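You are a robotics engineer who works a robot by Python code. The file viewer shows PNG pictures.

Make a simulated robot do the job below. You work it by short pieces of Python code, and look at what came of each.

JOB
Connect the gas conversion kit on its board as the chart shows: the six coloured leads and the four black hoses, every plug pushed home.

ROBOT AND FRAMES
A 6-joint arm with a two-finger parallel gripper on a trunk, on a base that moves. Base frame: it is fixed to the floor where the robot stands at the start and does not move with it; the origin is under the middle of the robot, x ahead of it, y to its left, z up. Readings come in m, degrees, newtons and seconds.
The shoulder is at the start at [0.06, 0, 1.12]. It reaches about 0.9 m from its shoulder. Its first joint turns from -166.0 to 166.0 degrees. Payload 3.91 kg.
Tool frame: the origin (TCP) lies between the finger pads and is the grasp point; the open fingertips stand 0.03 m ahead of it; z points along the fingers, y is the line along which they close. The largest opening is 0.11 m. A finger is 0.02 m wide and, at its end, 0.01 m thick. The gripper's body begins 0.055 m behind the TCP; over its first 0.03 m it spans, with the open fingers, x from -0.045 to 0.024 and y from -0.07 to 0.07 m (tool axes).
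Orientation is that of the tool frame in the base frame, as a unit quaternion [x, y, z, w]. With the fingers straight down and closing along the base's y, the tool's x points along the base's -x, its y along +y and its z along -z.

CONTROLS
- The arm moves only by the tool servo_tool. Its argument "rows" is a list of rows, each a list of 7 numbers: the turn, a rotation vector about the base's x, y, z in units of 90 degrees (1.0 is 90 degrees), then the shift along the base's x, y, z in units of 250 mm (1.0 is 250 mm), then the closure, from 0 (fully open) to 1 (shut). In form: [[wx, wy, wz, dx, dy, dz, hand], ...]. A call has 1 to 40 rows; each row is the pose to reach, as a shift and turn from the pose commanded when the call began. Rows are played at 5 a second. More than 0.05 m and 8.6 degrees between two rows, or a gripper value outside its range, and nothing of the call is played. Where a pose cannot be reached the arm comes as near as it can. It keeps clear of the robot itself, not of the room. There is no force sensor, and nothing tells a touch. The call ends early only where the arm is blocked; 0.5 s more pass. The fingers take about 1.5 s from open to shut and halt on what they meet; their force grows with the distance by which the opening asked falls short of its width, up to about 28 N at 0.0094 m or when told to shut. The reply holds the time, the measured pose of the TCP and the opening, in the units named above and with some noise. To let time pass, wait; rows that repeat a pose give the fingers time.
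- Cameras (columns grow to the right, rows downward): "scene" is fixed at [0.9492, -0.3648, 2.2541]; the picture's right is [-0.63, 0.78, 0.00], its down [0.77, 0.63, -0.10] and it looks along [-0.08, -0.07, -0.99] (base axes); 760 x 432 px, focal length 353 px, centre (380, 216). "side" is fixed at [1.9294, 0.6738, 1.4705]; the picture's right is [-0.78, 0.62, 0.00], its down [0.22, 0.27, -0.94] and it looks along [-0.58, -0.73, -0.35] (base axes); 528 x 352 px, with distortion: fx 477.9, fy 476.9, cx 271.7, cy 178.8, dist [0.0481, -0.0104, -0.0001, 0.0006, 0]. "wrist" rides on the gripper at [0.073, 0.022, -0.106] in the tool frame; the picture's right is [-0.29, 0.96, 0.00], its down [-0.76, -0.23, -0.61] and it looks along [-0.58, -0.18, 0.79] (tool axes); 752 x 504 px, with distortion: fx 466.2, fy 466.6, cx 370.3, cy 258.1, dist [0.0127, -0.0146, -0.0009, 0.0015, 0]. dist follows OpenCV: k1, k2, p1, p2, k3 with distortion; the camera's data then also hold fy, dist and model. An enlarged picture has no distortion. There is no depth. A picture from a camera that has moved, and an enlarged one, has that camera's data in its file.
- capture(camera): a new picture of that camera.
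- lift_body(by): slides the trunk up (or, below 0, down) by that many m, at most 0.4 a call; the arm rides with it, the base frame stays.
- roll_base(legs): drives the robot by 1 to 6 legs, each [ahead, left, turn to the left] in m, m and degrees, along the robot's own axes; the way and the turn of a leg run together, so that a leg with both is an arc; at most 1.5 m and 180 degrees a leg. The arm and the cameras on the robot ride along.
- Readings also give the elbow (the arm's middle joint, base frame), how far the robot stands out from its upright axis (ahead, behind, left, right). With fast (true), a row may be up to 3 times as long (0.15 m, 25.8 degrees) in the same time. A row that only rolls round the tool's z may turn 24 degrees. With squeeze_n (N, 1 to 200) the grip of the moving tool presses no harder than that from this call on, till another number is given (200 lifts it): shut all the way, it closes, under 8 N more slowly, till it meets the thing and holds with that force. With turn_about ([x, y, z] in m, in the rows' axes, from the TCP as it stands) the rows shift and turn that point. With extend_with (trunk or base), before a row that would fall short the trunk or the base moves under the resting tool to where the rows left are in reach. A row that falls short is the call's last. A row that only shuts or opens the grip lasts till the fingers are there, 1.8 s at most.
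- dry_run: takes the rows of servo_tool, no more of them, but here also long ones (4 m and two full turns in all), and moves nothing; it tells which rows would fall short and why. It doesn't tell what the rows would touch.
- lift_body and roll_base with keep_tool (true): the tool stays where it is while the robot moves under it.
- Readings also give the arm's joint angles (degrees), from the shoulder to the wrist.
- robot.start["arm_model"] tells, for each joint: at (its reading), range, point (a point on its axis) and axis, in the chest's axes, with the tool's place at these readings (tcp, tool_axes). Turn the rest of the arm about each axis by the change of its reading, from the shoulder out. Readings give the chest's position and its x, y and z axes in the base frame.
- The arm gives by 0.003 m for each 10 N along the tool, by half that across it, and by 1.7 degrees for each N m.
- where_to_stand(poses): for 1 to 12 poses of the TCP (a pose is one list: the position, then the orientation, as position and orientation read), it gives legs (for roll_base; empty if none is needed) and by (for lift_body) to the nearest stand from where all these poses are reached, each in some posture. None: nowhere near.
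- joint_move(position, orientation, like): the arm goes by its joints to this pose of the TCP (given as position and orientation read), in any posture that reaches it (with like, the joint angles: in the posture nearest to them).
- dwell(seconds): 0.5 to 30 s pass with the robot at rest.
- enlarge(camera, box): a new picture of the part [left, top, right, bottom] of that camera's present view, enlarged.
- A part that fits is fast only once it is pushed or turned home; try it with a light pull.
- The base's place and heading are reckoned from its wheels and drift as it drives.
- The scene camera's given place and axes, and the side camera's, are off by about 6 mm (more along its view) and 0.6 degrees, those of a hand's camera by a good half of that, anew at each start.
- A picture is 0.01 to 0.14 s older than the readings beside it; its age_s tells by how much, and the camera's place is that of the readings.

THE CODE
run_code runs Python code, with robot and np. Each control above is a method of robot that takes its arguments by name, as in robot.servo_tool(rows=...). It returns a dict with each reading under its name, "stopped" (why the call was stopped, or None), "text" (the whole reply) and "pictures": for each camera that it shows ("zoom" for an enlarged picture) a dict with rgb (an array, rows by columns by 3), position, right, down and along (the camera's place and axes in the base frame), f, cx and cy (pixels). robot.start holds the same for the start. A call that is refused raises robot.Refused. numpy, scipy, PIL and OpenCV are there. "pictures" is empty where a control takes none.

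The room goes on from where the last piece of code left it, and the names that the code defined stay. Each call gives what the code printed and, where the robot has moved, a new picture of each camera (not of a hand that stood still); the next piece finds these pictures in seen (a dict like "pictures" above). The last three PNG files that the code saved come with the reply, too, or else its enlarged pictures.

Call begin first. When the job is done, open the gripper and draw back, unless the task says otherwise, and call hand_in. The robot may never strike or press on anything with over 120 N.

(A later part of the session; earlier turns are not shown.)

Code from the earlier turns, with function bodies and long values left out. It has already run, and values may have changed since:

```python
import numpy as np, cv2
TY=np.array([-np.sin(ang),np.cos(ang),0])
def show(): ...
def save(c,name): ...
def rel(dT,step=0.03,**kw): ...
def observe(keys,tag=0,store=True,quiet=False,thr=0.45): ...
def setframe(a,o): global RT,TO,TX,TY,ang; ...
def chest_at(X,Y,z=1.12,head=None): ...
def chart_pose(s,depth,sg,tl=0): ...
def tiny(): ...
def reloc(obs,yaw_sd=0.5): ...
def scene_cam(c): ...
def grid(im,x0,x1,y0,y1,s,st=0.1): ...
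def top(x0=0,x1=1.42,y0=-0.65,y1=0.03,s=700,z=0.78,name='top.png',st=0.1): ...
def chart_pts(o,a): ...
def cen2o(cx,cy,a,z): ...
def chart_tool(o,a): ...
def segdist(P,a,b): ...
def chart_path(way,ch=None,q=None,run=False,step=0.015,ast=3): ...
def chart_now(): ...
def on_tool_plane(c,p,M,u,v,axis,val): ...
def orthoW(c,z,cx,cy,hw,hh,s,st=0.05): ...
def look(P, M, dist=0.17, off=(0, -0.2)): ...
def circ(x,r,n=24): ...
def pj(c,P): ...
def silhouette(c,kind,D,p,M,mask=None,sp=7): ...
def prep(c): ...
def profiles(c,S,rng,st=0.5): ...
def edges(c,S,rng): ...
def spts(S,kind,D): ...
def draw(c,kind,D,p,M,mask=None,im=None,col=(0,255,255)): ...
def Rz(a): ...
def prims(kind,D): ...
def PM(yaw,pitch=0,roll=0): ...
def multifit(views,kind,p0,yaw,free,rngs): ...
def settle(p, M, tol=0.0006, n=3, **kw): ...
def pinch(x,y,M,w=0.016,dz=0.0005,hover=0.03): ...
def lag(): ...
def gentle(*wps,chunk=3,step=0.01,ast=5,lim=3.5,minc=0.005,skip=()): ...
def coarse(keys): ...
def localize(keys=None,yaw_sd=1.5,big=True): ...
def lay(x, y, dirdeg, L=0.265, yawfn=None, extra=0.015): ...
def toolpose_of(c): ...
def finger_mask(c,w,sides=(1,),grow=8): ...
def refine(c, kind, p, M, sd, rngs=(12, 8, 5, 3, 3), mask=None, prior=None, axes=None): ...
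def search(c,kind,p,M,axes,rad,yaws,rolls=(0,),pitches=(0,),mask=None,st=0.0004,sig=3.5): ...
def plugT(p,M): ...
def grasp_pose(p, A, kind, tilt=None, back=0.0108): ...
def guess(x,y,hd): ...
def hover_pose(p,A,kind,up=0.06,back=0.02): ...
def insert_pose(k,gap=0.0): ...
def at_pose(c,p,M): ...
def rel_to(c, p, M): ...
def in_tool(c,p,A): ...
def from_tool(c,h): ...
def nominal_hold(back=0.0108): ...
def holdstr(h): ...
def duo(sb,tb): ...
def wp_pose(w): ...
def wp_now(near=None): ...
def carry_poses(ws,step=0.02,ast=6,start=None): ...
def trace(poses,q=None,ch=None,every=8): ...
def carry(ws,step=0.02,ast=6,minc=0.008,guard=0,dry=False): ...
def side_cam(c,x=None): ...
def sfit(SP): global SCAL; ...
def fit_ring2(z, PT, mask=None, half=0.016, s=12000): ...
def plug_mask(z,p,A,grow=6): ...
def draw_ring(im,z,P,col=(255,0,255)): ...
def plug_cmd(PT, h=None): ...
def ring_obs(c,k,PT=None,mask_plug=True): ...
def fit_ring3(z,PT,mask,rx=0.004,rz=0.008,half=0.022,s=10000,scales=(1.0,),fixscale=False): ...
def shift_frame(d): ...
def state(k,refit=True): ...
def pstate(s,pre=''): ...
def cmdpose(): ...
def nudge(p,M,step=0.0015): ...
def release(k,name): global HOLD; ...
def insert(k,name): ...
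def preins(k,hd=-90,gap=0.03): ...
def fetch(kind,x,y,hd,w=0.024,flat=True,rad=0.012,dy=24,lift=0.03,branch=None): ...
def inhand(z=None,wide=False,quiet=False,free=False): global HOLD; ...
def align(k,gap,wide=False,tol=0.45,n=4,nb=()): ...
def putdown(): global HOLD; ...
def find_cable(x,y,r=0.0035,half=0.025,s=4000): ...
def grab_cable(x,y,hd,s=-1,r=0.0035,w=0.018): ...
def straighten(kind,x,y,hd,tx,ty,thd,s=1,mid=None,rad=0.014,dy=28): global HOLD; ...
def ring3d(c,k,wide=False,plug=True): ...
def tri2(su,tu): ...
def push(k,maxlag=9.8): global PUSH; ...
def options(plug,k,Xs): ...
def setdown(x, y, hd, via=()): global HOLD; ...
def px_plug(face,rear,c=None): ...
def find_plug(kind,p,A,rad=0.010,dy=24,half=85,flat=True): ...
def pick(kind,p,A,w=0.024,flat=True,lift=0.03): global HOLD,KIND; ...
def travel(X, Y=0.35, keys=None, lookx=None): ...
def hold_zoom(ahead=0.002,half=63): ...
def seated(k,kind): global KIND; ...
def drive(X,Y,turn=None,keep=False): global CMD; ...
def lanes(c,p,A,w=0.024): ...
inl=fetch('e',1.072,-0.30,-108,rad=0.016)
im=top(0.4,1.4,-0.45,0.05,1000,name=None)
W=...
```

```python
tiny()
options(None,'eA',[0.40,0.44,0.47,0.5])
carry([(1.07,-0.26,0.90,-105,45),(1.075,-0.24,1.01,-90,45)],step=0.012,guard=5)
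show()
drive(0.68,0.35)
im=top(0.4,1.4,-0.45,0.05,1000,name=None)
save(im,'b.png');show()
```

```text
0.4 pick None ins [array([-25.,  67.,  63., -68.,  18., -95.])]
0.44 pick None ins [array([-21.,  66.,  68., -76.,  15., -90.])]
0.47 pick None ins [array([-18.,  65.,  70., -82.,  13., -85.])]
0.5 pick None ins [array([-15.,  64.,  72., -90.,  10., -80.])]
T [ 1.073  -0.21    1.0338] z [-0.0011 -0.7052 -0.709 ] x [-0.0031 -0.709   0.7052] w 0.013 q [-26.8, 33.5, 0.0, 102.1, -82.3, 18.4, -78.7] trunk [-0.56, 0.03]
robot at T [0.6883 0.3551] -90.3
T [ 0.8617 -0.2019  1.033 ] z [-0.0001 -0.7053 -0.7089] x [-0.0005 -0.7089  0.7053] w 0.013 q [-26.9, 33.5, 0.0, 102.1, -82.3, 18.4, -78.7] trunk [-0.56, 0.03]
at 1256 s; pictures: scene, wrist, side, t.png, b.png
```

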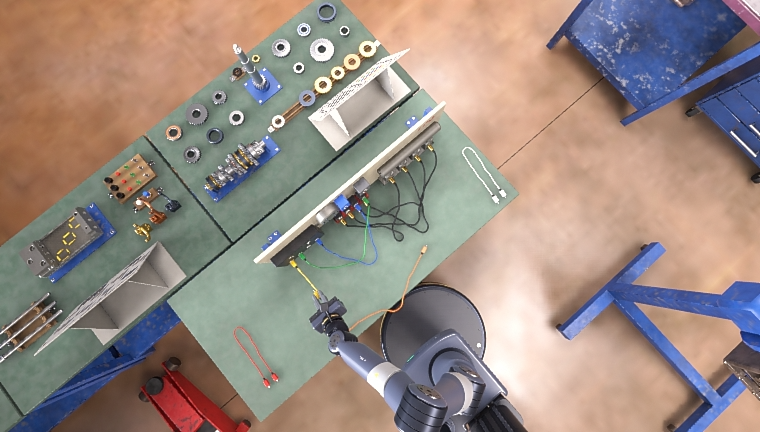

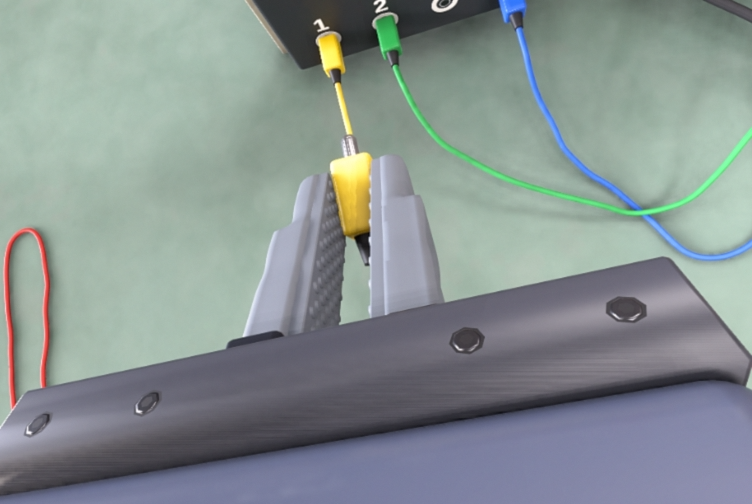

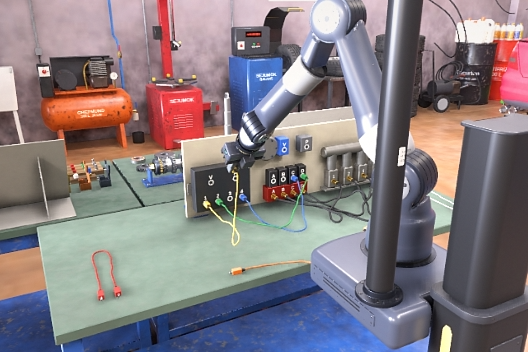

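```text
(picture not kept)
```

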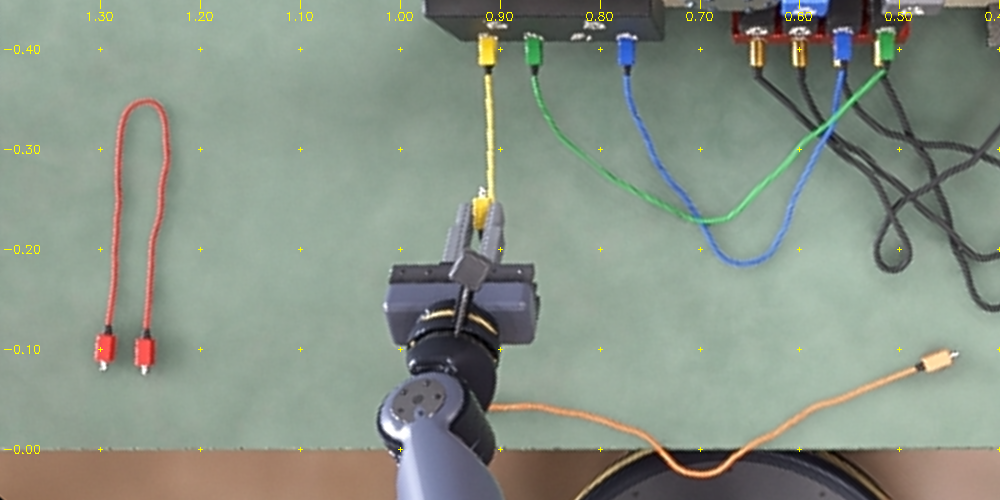

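```python
tiny()
drive(0.455,0.35)
show()
try:
    localize(['eA','eB','V','P'])
except Exception as e: print('loc',e)
carry([(0.635,-0.29,0.96,-90,45),preins('eA',-90,0.045)],step=0.012,guard=5)
inl,im1=inhand(hold_zoom(-0.008,80),wide=True)
save(im1,'a.png')
im=top(0.4,1.4,-0.45,0.05,1000,name=None)
save(im,'b.png');show()
```

```text
robot at T [0.4624 0.3472] -91.0
T [ 0.6318 -0.207   1.0325] z [-0.0043 -0.7058 -0.7084] x [-0.0035 -0.7084  0.7058] w 0.013 q [-26.9, 33.5, 0.0, 102.1, -82.3, 18.4, -78.7] trunk [-0.56, 0.03]
loc 'int' object has no attribute 'argmax'
hold fwd +0.7 left -0.5 up +0.6 | yaw +0.5 pitch +0.0 roll +0.0 inl 0.60 n 99 w 0.0130 | moved 0.08 | free fit: up +0.6 pitch +5.1 inl 0.68
T [ 0.6331 -0.318   0.9028] z [-0.0037 -0.7054 -0.7088] x [-0.0021 -0.7088  0.7054] w 0.013 q [-21.3, 60.4, 0.0, 80.1, -103.5, 14.9, -61.0] trunk [-0.56, 0.03]
at 1263 s; pictures: scene, wrist, side, t.png, a.png, b.png
```

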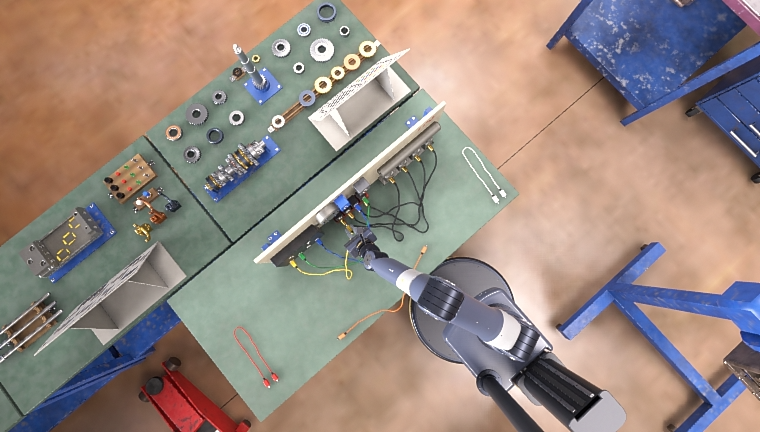

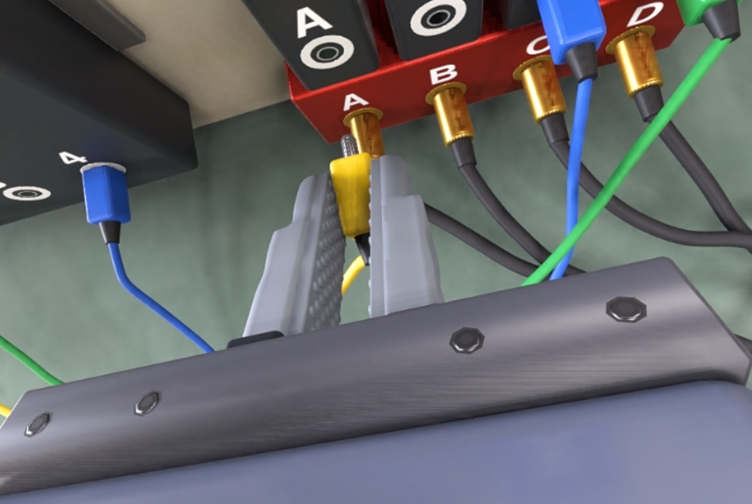

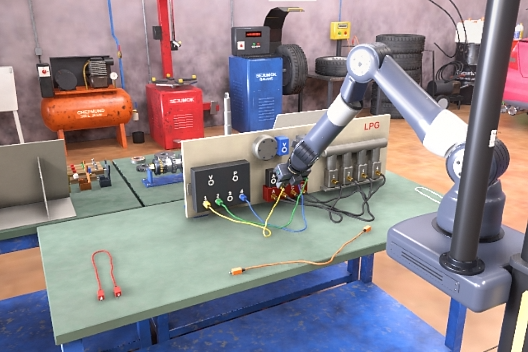

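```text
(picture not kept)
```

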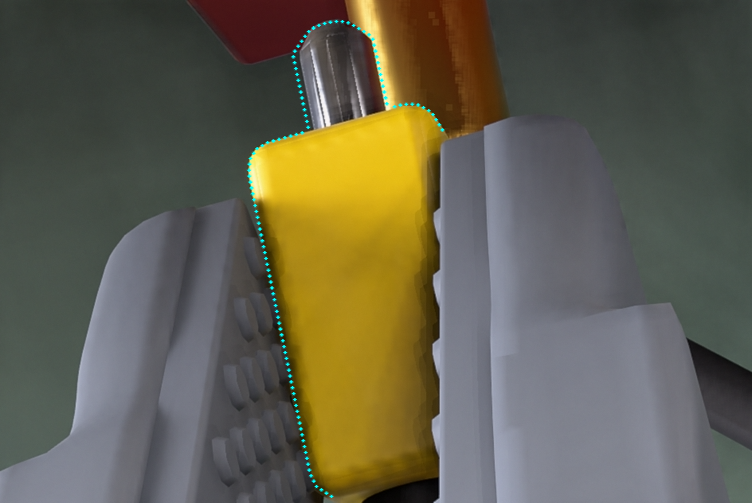

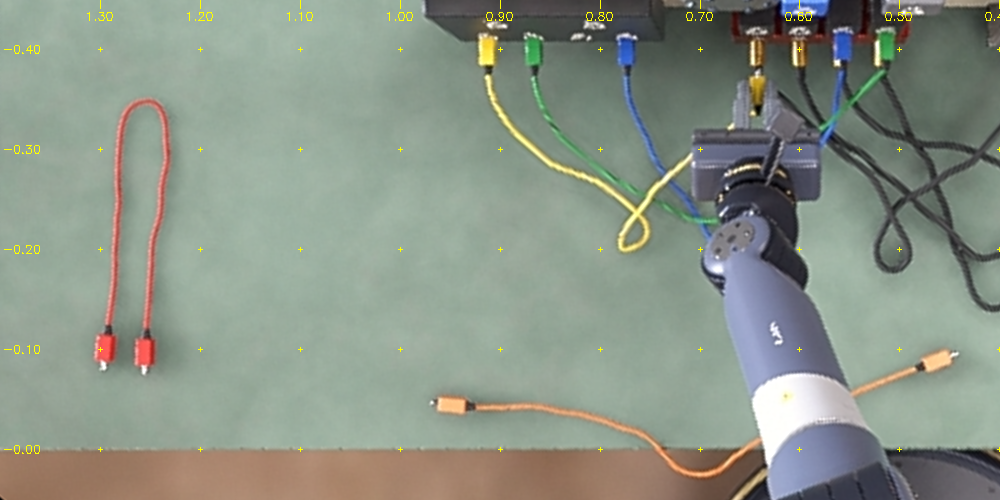

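```python
tiny()
carry([preins('eA',-90,0.032)],step=0.012)
insert('eA','yellow')
rel([0,0.06,0.15],minc=0.002);show()
```

```text
0 tip-hole x -0.1 z +0.4 y 19.3 axis +0.4 -0.3 ring dz +1.1 inl 1.00 yaw -0.23 spacing 1.0012
  1 tip-hole x +0.7 z +0.4 y 11.1 axis +0.3 -0.3 ring dz +0.5 inl 1.00
hold fwd +0.8 left -0.4 up +0.6 | yaw +0.8 pitch +0.0 roll +0.0 inl 0.68 n 99 w 0.0130 | moved 0.04 | free fit: up +0.5 pitch +3.8 inl 0.72
  0 tip-hole x +0.8 z +0.4 y 11.1 axis +0.7 -0.3 ring dz +0.5 inl 1.00 yaw -0.11 spacing 1.0009
  5 tip-hole x -0.0 z +0.1 y 2.8 axis +0.3 +0.0 ring dz +0.4 inl 0.87
  push 11.8 6.5>7.89 4.0>6.64 2.5>6.12 1.0>5.40 -0.5>4.93 -2.0>4.04 -3.5>1.40 -5.0>0.05 -6.0>0.03 slip [-0.1 -0.1]
  light pull: gap 0.06
eA seated gap 0.03 plug 1.00 ring 0.32
T [ 0.6352 -0.275   1.0831] z [-0.004  -0.7089 -0.7053] x [-0.0042 -0.7053  0.7089] w 0.0234 q [-23.6, 34.9, 0.0, 88.2, -50.3, 21.4, -114.8] trunk [-0.56, 0.03]
at 1278 s; pictures: scene, wrist, side, t.png, a.png
```

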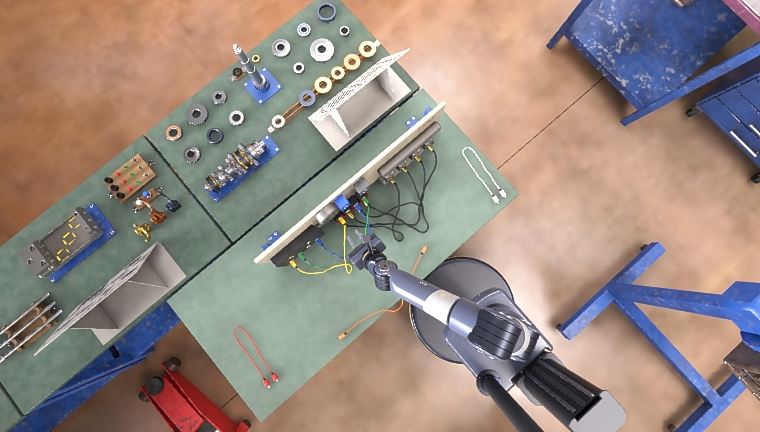

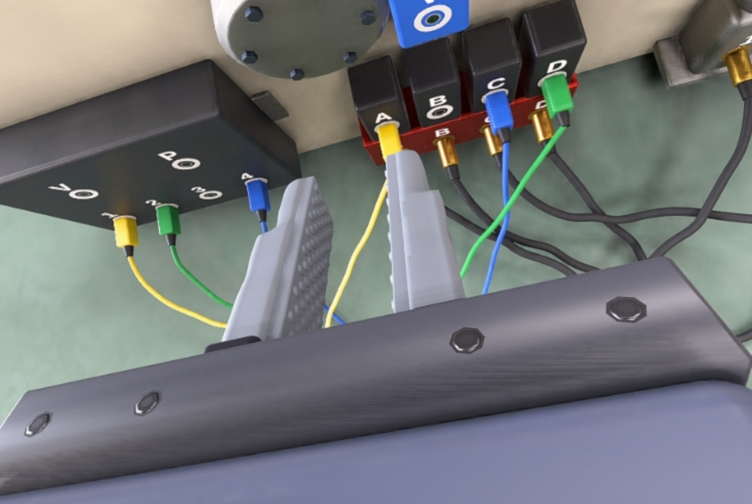

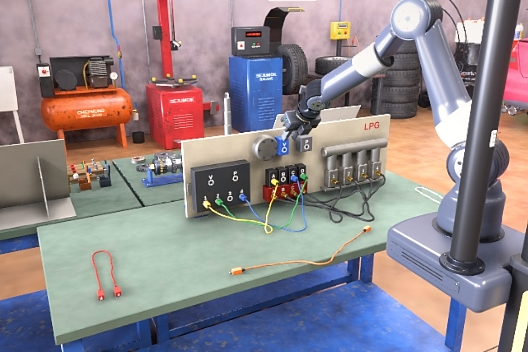

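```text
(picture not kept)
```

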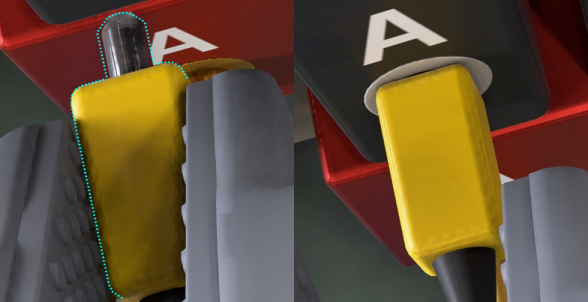

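```python
tiny()
options((1.25,-0.082,90),'c3',[0.96,1.0,1.04,1.08,1.12])
travel(1.04)
im=top(0.4,1.4,-0.45,0.05,1000,name=None)
save(im,'b.png');show()
```

```text
0.96 pick [array([-28.,  87.,  38.,  20.,  96.,  23.])] ins [array([17., 69., 69., 96., 12., 72.])]
1.0 pick [array([-25.,  84.,  44.,  17.,  94.,  19.])] ins [array([21., 70., 65., 84., 15., 80.])]
1.04 pick [array([-21.,  82.,  49.,  15.,  91.,  16.])] ins [array([25., 72., 61., 75., 18., 88.])]
1.08 pick [array([-17.,  81.,  54.,  12.,  90.,  12.])] ins [array([29., 74., 56., 67., 22., 93.])]
1.12 pick [array([-13.,  79.,  57.,  10.,  88.,   9.])] ins [array([32., 76., 50., 60., 26., 99.])]
robot at T [0.7589 0.3714] -91.0
robot at T [1.0414 0.3495] -91.1
coarse ['c3', 'cP', 'cV'] [ 0.6385 -1.9561  0.    ] 60.0
reloc mm [-0.1664  2.0471] deg 0.13 rms 0.10 n 3
robot [1.0412 0.3507 1.1211]
T [ 0.8201 -0.1717  1.0801] z [-0.0013 -0.3035 -0.9528] x [ 0.0044  0.9528 -0.3035] w 0.1101 q [27.9, 31.6, 0.0, 83.9, 11.3, 49.4, -34.9] trunk [-0.56, 0.03]
at 1292 s; pictures: scene, wrist, side, t.png, b.png
```

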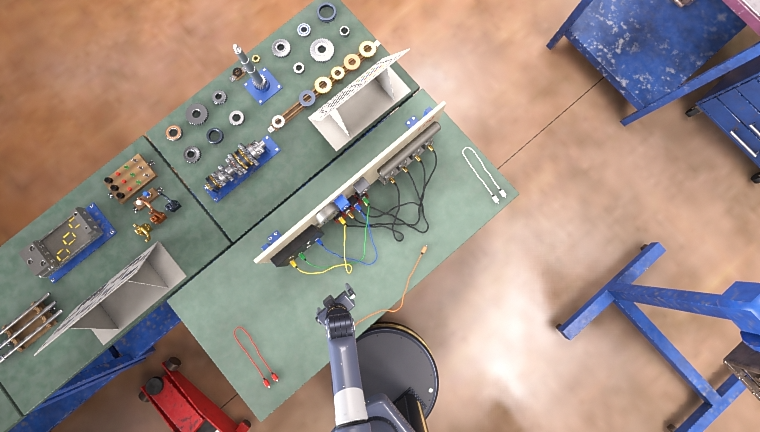

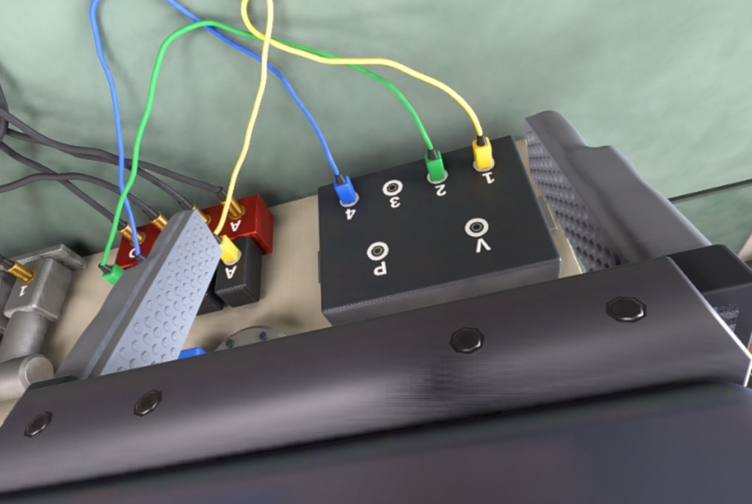

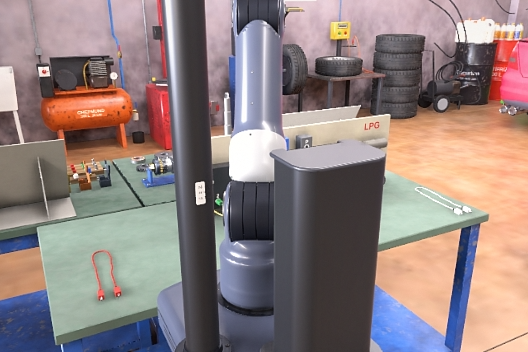

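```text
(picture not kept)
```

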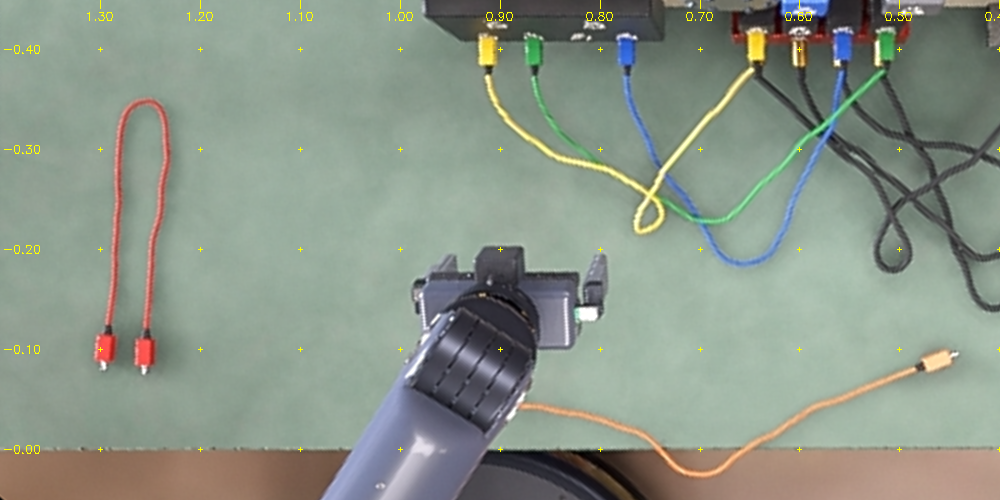

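```python
tiny()
inl=fetch('e',1.248,-0.080,88,rad=0.014)
print(inl);show()
W=[(1.22,-0.08,0.86,60,40),(1.15,-0.12,0.92,0,30),(1.02,-0.18,0.95,-55,35),(0.88,-0.25,0.95,-85,40),(0.803,-0.30,0.90,-90,45),preins('c3',-90,0.04)]
carry(W,step=0.012,dry=True)
```

```text
plug (1.2420 -0.0829 z+0.4) hd 88.1 pitch 0.0 roll -0.0 score 5.8 inl 0.98 | free pitch -0.2 roll -0.6 inl 0.98
hold fwd +0.6 left -0.4 up +0.6 | yaw +0.5 pitch +0.0 roll +0.0 inl 0.74 n 97 w 0.0127 | moved 0.05 | free fit: up +0.2 pitch +0.3 inl 0.72
0.7422680412371134
T [ 1.2441 -0.1153  0.8379] z [ 0.012   0.7091 -0.705 ] x [0.0139 0.7049 0.7092] w 0.0127 q [-21.0, 78.1, 0.0, 52.6, 14.8, 92.3, 15.9] trunk [-0.56, 0.03]
0 [-19.  75.  57.  17.  89.  18.] 0.0 (0.0417, 'table', 'finger')
8 [-5. 56. 84. 33. 67. 36.] 0.0 (0.1011, 'table', 'finger')
16 [ 3. 42. 99. 43. 48. 58.] 0.0 (0.1433, 'table', 'finger')
24 [ 13.  38. 105.  57.  37.  67.] 0.0 (0.1609, 'table', 'finger')
32 [ 19.  38. 105.  69.  28.  73.] 0.0 (0.1693, 'table', 'finger')
40 [23. 41. 99. 76. 21. 78.] 0.0 (0.1572, 'control', 'finger')
48 [28. 52. 89. 89. 20. 68.] 0.0 (0.1163, 'control', 'finger')
56 [27. 65. 75. 92. 19. 67.] 0.0 (0.061, 'control', 'finger')
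58 [26. 68. 70. 91. 19. 70.] 0.0 (0.0453, 'control', 'finger')
at 1304 s; pictures: scene, wrist, side, t.png, a.png
```

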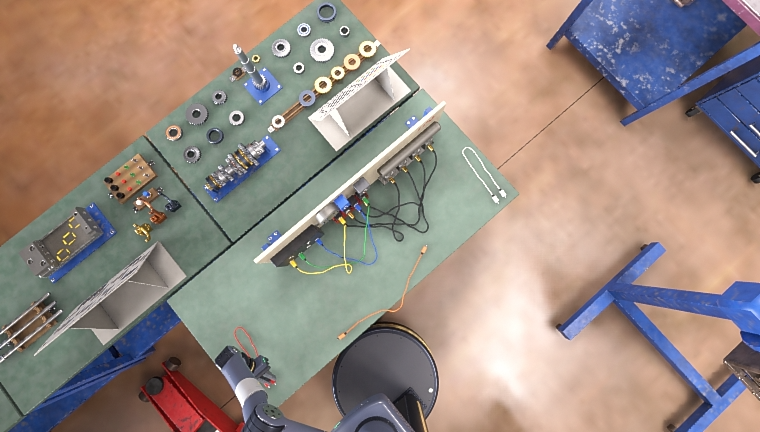

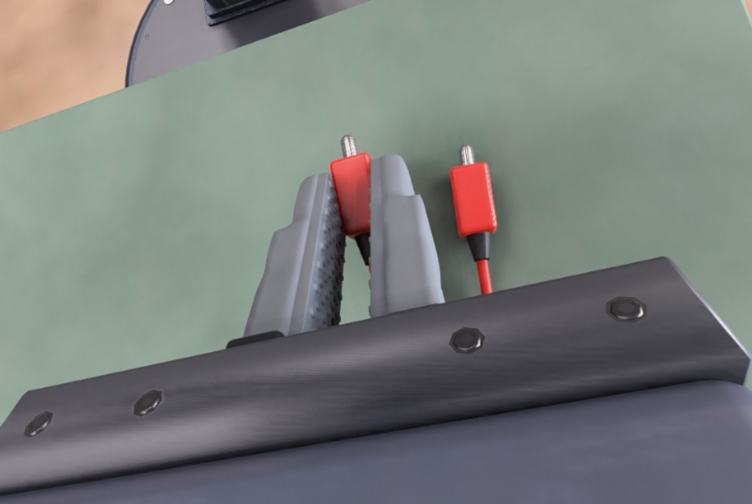

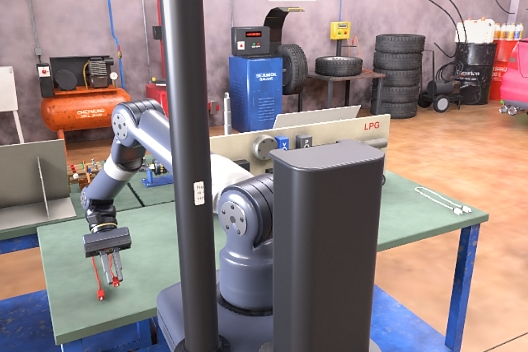

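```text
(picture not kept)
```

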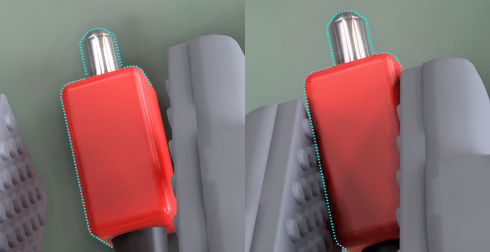

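```python
tiny()
carry(W,step=0.012,guard=5)
inl,im1=inhand(hold_zoom(-0.008,80),wide=True)
im=top(0.4,1.4,-0.45,0.05,1000,name=None)
save(im,'b.png');show()
```

```text
hold fwd +0.7 left -0.4 up +0.6 | yaw +0.9 pitch +0.0 roll +0.0 inl 0.69 n 98 w 0.0127 | moved 0.10 | free fit: up +0.0 pitch +4.1 inl 0.77
T [ 0.8009 -0.3241  0.8677] z [ 0.0038 -0.7051 -0.7091] x [-0.0003 -0.7091  0.7051] w 0.0127 q [26.0, 68.0, 0.0, 70.4, 90.1, 18.9, 70.0] trunk [-0.56, 0.03]
at 1323 s; pictures: scene, wrist, side, t.png, b.png
```

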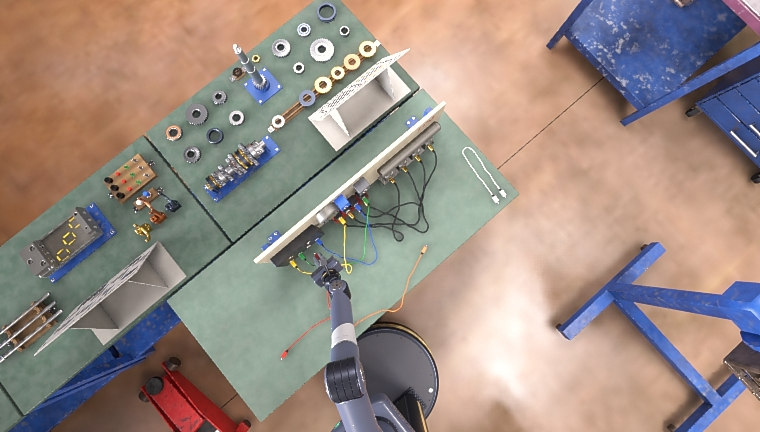

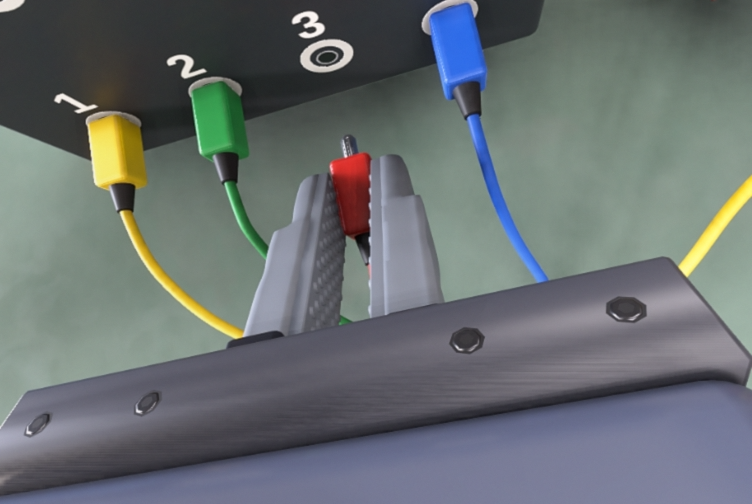

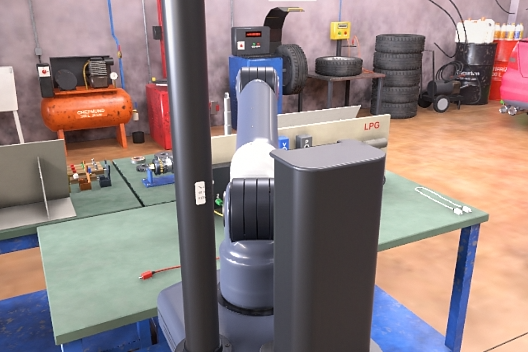

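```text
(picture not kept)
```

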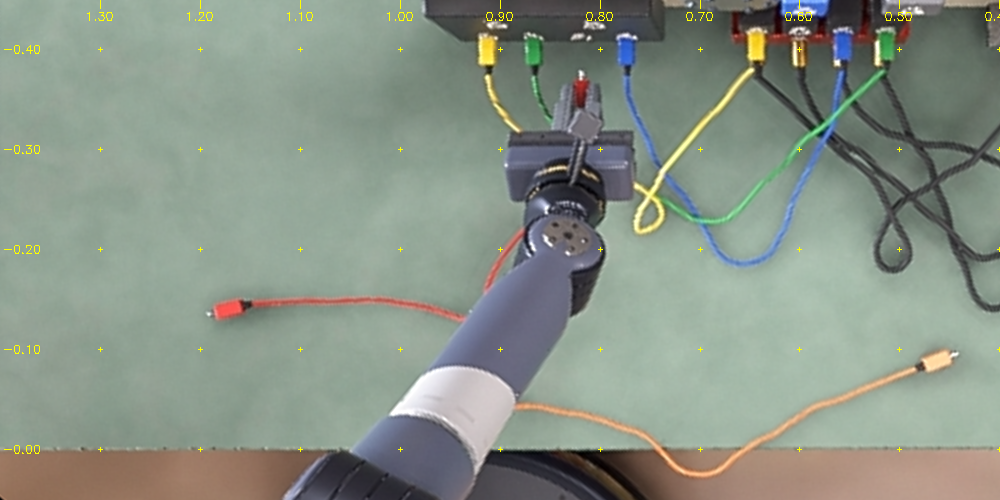

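```python
tiny()
carry([preins('c3',-90,0.032)],step=0.012)
insert('c3','red')
rel([0,0.06,0.15],minc=0.002);show()
im=top(0.4,1.4,-0.45,0.05,1000,name=None)
save(im,'b.png')
options((1.178,-0.135,12),'eB',[0.76,0.82,0.88,0.94,1.0,1.04])
```

```text
0 tip-hole x -1.5 z -0.2 y 23.6 axis +0.9 -0.2 ring dz -0.9 inl 1.00
  1 tip-hole x -0.4 z -0.6 y 11.8 axis +0.0 +0.1 ring dz -0.5 inl 1.00
hold fwd +0.8 left -0.4 up +0.6 | yaw +0.9 pitch +0.0 roll +0.0 inl 0.63 n 99 w 0.0127 | moved 0.06 | free fit: up -0.5 pitch +5.0 inl 0.74
  0 tip-hole x -0.4 z -0.7 y 11.7 axis -0.0 +0.1 ring dz -0.4 inl 1.00
  2 tip-hole x -0.4 z -0.2 y 2.1 axis +0.1 +0.1 ring dz -0.8 inl 0.85
  push 11.2 6.5>8.11 4.0>6.61 2.5>5.81 1.0>4.98 -0.5>4.93 -2.0>4.24 -3.5>1.42 -5.0>0.40 -6.0>0.19 -7.0>0.17 slip [-0.2 -0.1]
  light pull: gap 0.20
c3 seated gap -0.28 plug 0.91 ring 0.29
T [ 0.8017 -0.2756  1.0502] z [-0.0186 -0.7074 -0.7065] x [-0.0143 -0.7064  0.7077] w 0.0231 q [27.9, 42.3, 0.0, 82.0, 55.2, 23.7, 106.7] trunk [-0.56, 0.03]
0.76 pick [array([-28.,  76.,  67.,  68.,  47.,  53.])] ins [array([18., 65., 70., 81., 13., 86.])]
0.82 pick [array([-22.,  74.,  73.,  68.,  49.,  46.])] ins [array([24., 67., 64., 69., 18., 94.])]
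0.88 pick [array([-15.,  72.,  78.,  66.,  51.,  40.])] ins [array([ 29.,  70.,  56.,  60.,  24., 100.])]
0.94 pick [array([-8., 71., 80., 62., 53., 36.])] ins [array([ 34.,  75.,  46.,  53.,  30., 106.])]
1.0 pick [array([-1., 71., 81., 57., 56., 33.])] ins [array([ 39.,  81.,  32.,  46.,  38., 112.])]
1.04 pick [array([ 4., 71., 81., 53., 58., 32.])] ins [array([ 41.,  87.,  19.,  41.,  45., 117.])]
at 1337 s; pictures: scene, wrist, side, t.png, a.png, b.png
```

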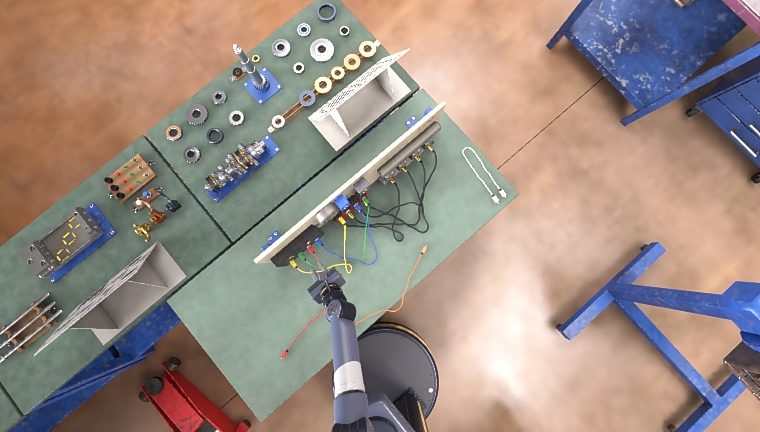

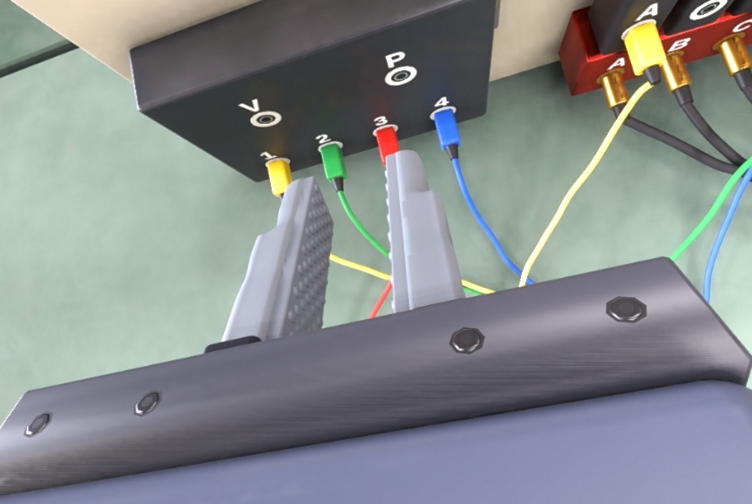

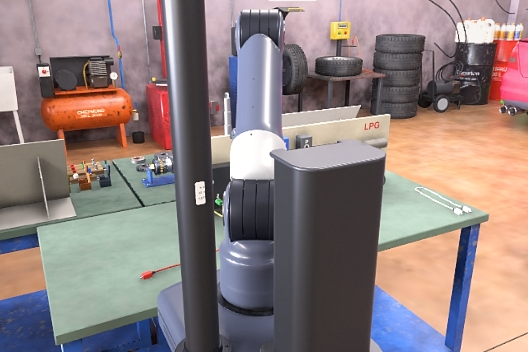

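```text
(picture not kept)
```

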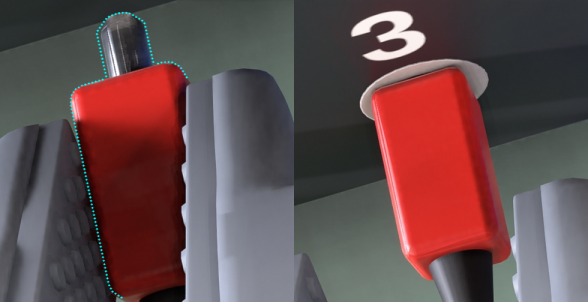

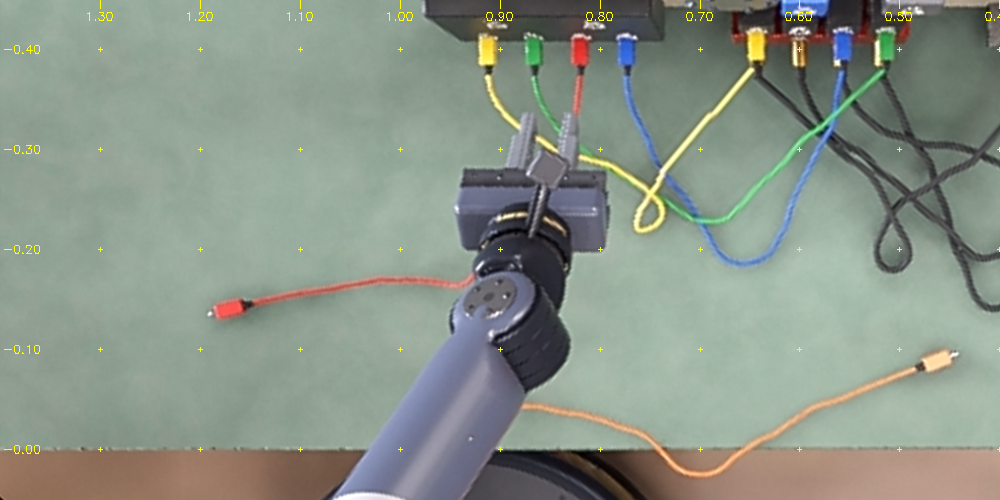

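```python
tiny()
travel(0.86)
inl=fetch('e',1.174,-0.137,10,rad=0.014)
print(inl);show()
W=[(1.14,-0.13,0.88,0,40),(1.0,-0.12,0.98,-30,35),(0.80,-0.12,1.02,-60,38),(0.64,-0.20,1.0,-85,43),(0.595,-0.29,0.94,-90,45),preins('eB',-90,0.04)]
carry(W,step=0.012,dry=True)
```

```text
robot at T [0.8569 0.3558] -91.1
coarse ['cP', 'cV'] [0.4305 0.5316 0.    ] 60.0
reloc mm [-0.8456  1.8311] deg 0.04 rms 0.11 n 2
robot [0.8597 0.3493 1.1202]
plug (1.1708 -0.1355 z-0.2) hd 14.1 pitch 0.0 roll -0.0 score 5.7 inl 1.00 | free pitch -0.1 roll -0.4 inl 1.00
hold fwd -1.3 left -0.4 up +0.6 | yaw +1.0 pitch +0.0 roll +0.0 inl 0.63 n 92 w 0.0132 | moved 0.02 | free fit: up +0.3 pitch +2.4 inl 0.69
0.6304347826086957
T [ 1.1417 -0.144   0.8366] z [ 0.6878  0.1734 -0.7049] x [0.6843 0.1691 0.7093] w 0.0132 q [-17.8, 69.0, 0.0, 77.5, 63.0, 52.8, 43.9] trunk [-0.56, 0.03]
0 [-18.  67.  80.  64.  51.  44.] 0.0 (0.0395, 'table', 'finger')
8 [-15.  50.  96.  67.  41.  52.] 0.0 (0.1117, 'table', 'finger')
16 [ -8.  37. 108.  66.  36.  62.] 0.0 (0.1659, 'table', 'finger')
24 [  2.  26. 114.  61.  34.  72.] 0.0 (0.2066, 'table', 'finger')
32 [ 16.  22. 117.  61.  36.  73.] 0.0 (0.225, 'table', 'finger')
40 [ 28.  22. 115.  62.  36.  75.] 0.0 (0.2361, 'table', 'finger')
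48 [ 33.  30. 107.  68.  32.  75.] 0.0 (0.2254, 'table', 'finger')
56 [35. 39. 98. 75. 27. 76.] 0.0 (0.1811, 'top', 'finger')
64 [33. 52. 83. 79. 24. 77.] 0.0 (0.1109, 'top', 'finger')
72 [29. 65. 69. 77. 21. 82.] 0.0 (0.0453, 'rail', 'finger')
at 1359 s; pictures: scene, wrist, side, t.png, a.png
```

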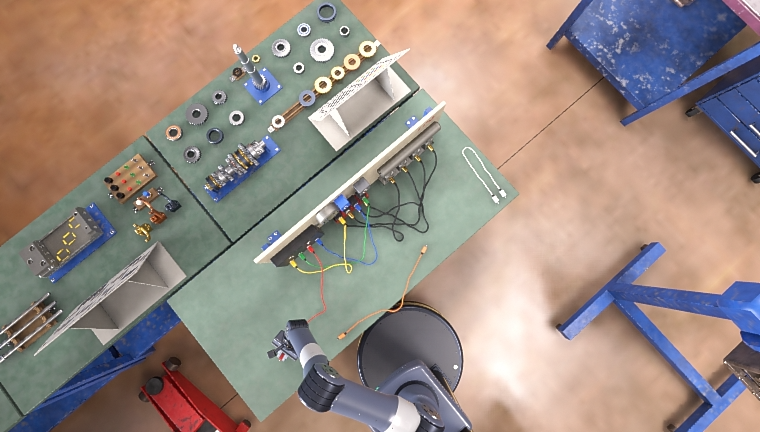

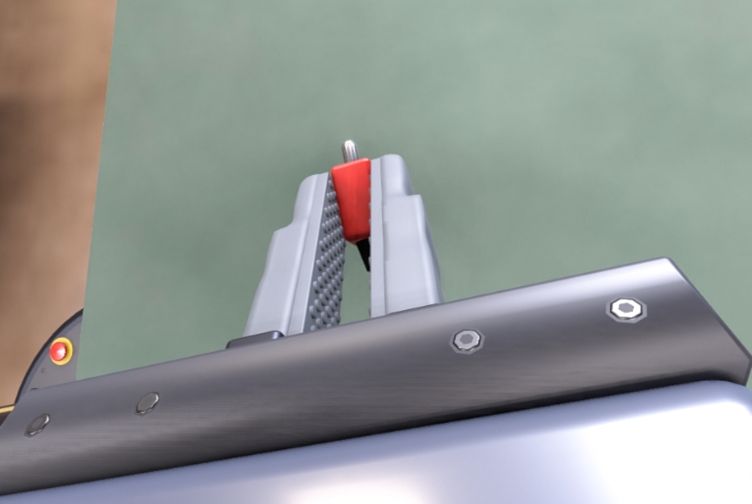

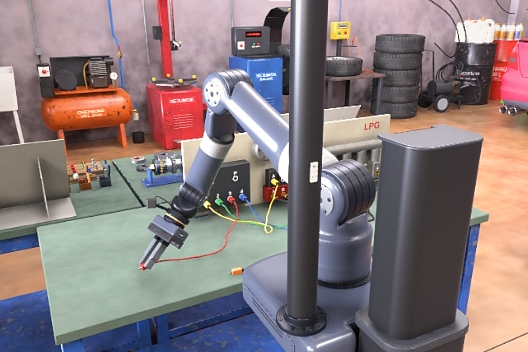

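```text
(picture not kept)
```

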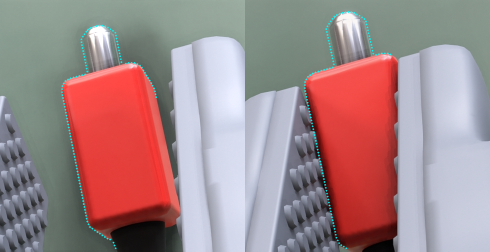

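```python
tiny()
carry(W,step=0.012,guard=5)
inl,im1=inhand(hold_zoom(-0.008,80),wide=True)
im=top(0.4,1.4,-0.45,0.05,1000,name=None)
save(im,'b.png');show()
```

```text
hold fwd -1.3 left -0.4 up +0.6 | yaw +0.6 pitch +0.0 roll +0.0 inl 0.70 n 91 w 0.0132 | moved 0.06 | free fit: up +0.0 pitch +2.0 inl 0.71
T [ 0.5906 -0.3244  0.902 ] z [ 0.0003 -0.7046 -0.7096] x [ 0.0034 -0.7096  0.7046] w 0.0132 q [28.8, 64.9, 0.0, 68.6, 75.4, 21.4, 83.4] trunk [-0.56, 0.03]
at 1382 s; pictures: scene, wrist, side, t.png, b.png
```

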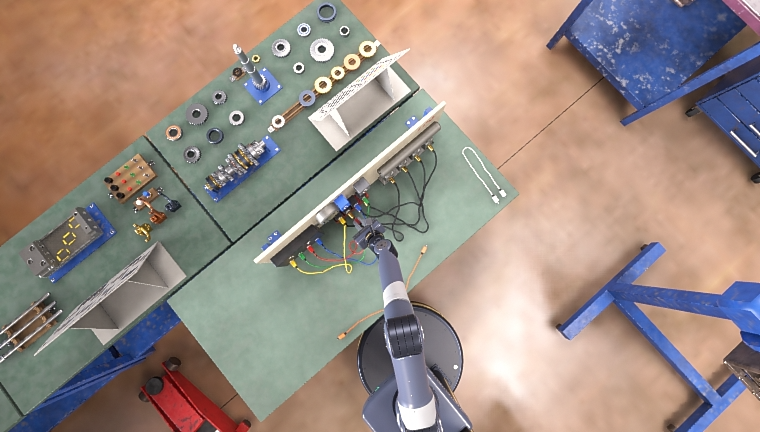

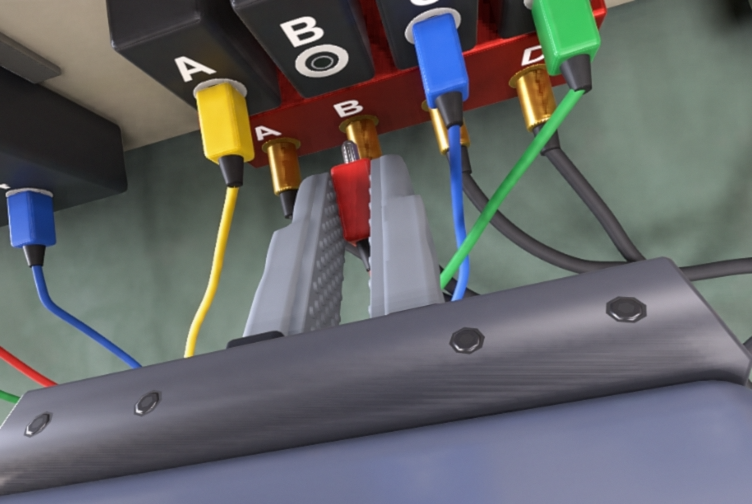

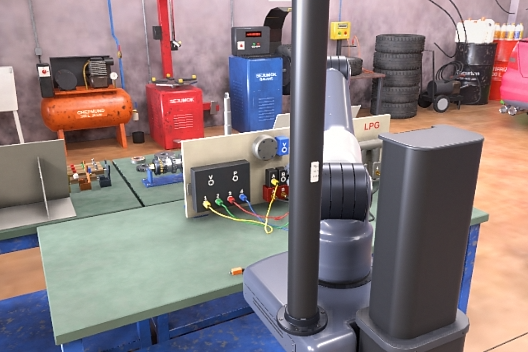

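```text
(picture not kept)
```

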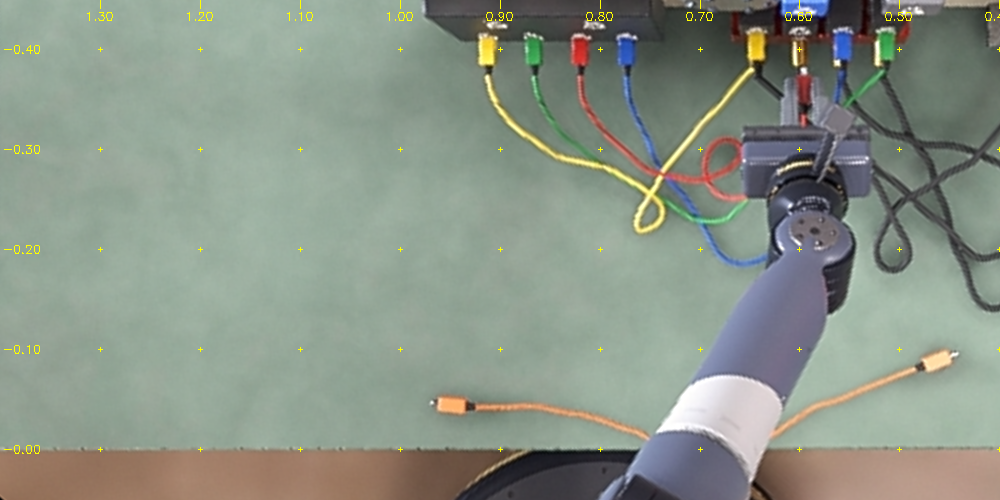

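```python
tiny()
carry([preins('eB',-90,0.032)],step=0.012)
insert('eB','red')
rel([0,0.06,0.15],minc=0.002);show()
im=top(0.3,1.3,-0.45,0.05,1000,name=None)
save(im,'b.png')
options((0.955,-0.043,3),'cV',[0.6,0.7,1.0,1.04,1.08,1.12])
options((0.955,-0.043,3),'V',[0.40,0.76,0.8,0.86])
options((0.445,-0.092,197),'V',[0.36,0.40,0.76,0.8,0.86])
options((0.445,-0.092,197),'cV',[0.6,0.65,0.7])
```

```text
0 tip-hole x -2.4 z +0.3 y 24.7 axis +0.9 -0.3 ring dz +0.1 inl 1.00
  1 tip-hole x -0.5 z +0.6 y 10.7 axis +0.0 -0.1 ring dz -0.4 inl 1.00
hold fwd -1.3 left -0.4 up +0.6 | yaw +0.8 pitch +0.0 roll +0.0 inl 0.71 n 91 w 0.0132 | moved 0.03 | free fit: up +1.4 pitch -0.1 inl 0.78
  0 tip-hole x -0.5 z +0.6 y 10.7 axis +0.2 -0.1 ring dz -0.5 inl 1.00
  5 tip-hole x -0.4 z -0.5 y 2.3 axis -0.3 -0.0 ring dz +0.3 inl 0.86
11.6 6.5>7.71 4.0>6.47 2.5>5.68 1.0>5.33 -0.5>4.58 -2.0>4.02 -3.5>0.98 -5.0>0.06 -6.0>1.08 -7.5>1.14 -9.0>nan
 gap nan x +nan slip [-0.2   0.01] ring 0.00 plug 0.87 lag [-0.4  8.2  1.6] 0.72
Traceback (most recent call last):
  File "code124", line 3, in <module>
    insert('eB','red')
    ~~~~~~^^^^^^^^^^^^
  File "code74", line 44, in insert
    push(k);im2=release(k,name)
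    ~~~~^^^
  File "code90", line 15, in push
    print(' '.join(log));pstate(s);save(s['im'],'a.png');nudge(pc-TY*(g0-g-3)*1e-3,Mc);raise RuntimeError('push stopped')
                                                                                       ^^^^^^^^^^^^^^^^^^^^^^^^^^^^^^^^^^
RuntimeError: push stopped
at 1392 s; pictures: scene, wrist, side, t.png, a.png
```

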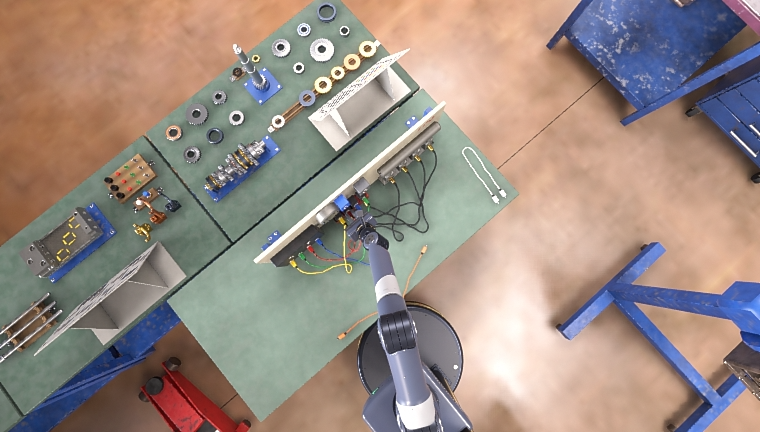

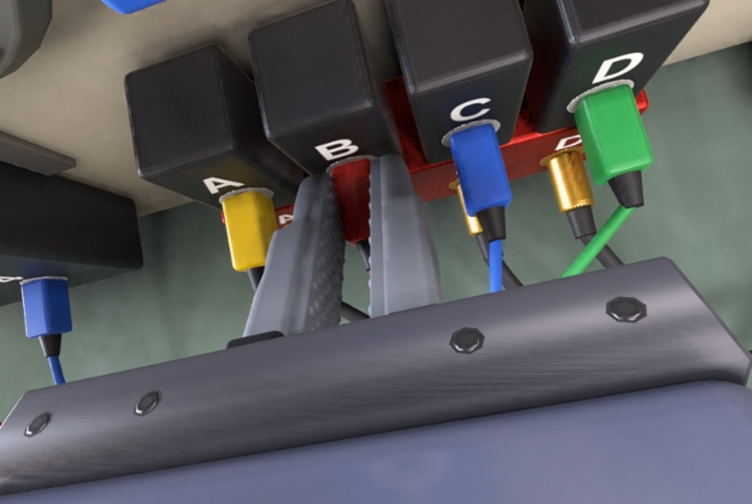

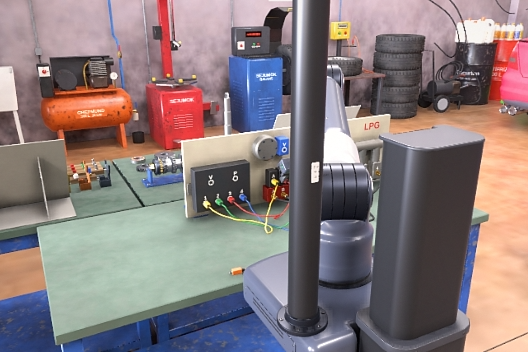

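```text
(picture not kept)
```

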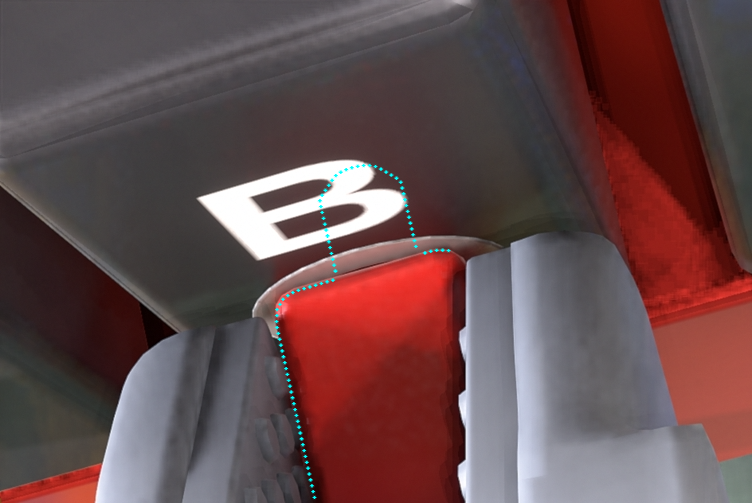

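```python
tiny()
pc,Mc,g0=PUSH
g_free=-0.15
nudge(pc-TY*(g0-g_free)*1e-3,Mc,0.003);s0=state('eB');pstate(s0)
nudge(pc-TY*(g0-g_free-1.8)*1e-3,Mc,0.003);s1=state('eB');pstate(s1)
nudge(pc-TY*(g0-g_free)*1e-3,Mc,0.003)
save(np.hstack([s0['im'][100:400,150:600],s1['im'][100:400,150:600]]),'a.png')
im2=release('eB','red');save(im2,'c.png')
rel([0,0.06,0.15],minc=0.002);show()
im=top(0.3,1.3,-0.45,0.05,1000,name=None)
save(im,'b.png')
options((0.955,-0.043,3),'cV',[0.6,0.7,1.0,1.04,1.08,1.12])
options((0.955,-0.043,3),'V',[0.40,0.76,0.8,0.86])
options((0.445,-0.092,197),'V',[0.36,0.40,0.76,0.8,0.86])
options((0.445,-0.092,197),'cV',[0.6,0.65,0.7])
```

```text
gap 1.15 x -2.50 slip [-0.18  0.01] ring 0.10 plug 0.78 lag [-0.3 -0.4  1.2] 0.16
 gap 1.11 x -2.38 slip [-0.16  0.03] ring 0.10 plug 0.75 lag [-0.3 -2.1  1.1] 0.14
eB seated gap 0.14 plug 0.94 ring 0.30
T [ 0.5944 -0.2755  1.0844] z [-0.0127 -0.7102 -0.7039] x [-0.0114 -0.7038  0.7103] w 0.0228 q [30.9, 40.5, 0.0, 78.1, 48.5, 29.3, 112.5] trunk [-0.56, 0.03]
0.6 pick [array([-27.,  68.,  97.,  98.,  41.,  22.])] ins [array([ -28.,   65.,   60.,  -57.,   23., -105.])]
0.7 pick [array([-13.,  67., 103.,  90.,  44.,  14.])] ins [array([ -18.,   60.,   71.,  -68.,   14., -100.])]
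1.0 pick [array([33., 69., 92., 43., 58., 18.])] ins [array([15., 59., 73., 72., 11., 98.])]
1.04 pick [array([37., 70., 88., 38., 62., 20.])] ins [array([ 19.,  61.,  70.,  67.,  14., 100.])]
1.08 pick [array([41., 71., 83., 34., 66., 21.])] ins [array([ 23.,  62.,  67.,  63.,  18., 102.])]
1.12 pick [array([45., 73., 77., 30., 70., 21.])] ins [array([ 26.,  64.,  62.,  58.,  22., 104.])]
0.4 pick [array([-48.,  75.,  70.,  90.,  30.,  54.])] ins [array([ -20.,   53.,   69.,  -45.,   20., -122.])]
0.76 pick [array([ -3.,  67., 104.,  81.,  46.,  12.])] ins [array([ 19.,  53.,  70.,  45.,  19., 123.])]
0.8 pick [array([  4.,  67., 104.,  75.,  47.,  12.])] ins [array([ 22.,  54.,  67.,  46.,  22., 120.])]
0.86 pick [array([ 13.,  67., 103.,  65.,  49.,  13.])] ins [array([ 28.,  58.,  60.,  45.,  28., 118.])]
0.36 pick [array([-38.,  69.,  91., -54.,  55., -23.])] ins [array([ -24.,   55.,   65.,  -45.,   24., -120.])]
0.4 pick [array([-33.,  68.,  96., -60.,  51., -20.])] ins [array([ -20.,   53.,   69.,  -45.,   20., -122.])]
0.76 pick [array([  24.,   67.,  102., -121.,   38.,  -14.])] ins [array([ 19.,  53.,  70.,  45.,  19., 123.])]
0.8 pick [array([  30.,   68.,   98., -124.,   36.,  -17.])] ins [array([ 22.,  54.,  67.,  46.,  22., 120.])]
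0.86 pick [array([  37.,   69.,   92., -126.,   31.,  -22.])] ins [array([ 28.,  58.,  60.,  45.,  28., 118.])]
0.6 pick [array([ -2.,  67., 107., -99.,  44.,  -9.])] ins [array([ -28.,   65.,   60.,  -57.,   23., -105.])]
0.65 pick [array([   6.,   67.,  107., -107.,   43.,   -9.])] ins [array([ -23.,   62.,   66.,  -62.,   18., -102.])]
0.7 pick [array([  15.,   67.,  105., -114.,   41.,  -10.])] ins [array([ -18.,   60.,   71.,  -68.,   14., -100.])]
at 1398 s; pictures: scene, wrist, side, a.png, c.png, b.png
```

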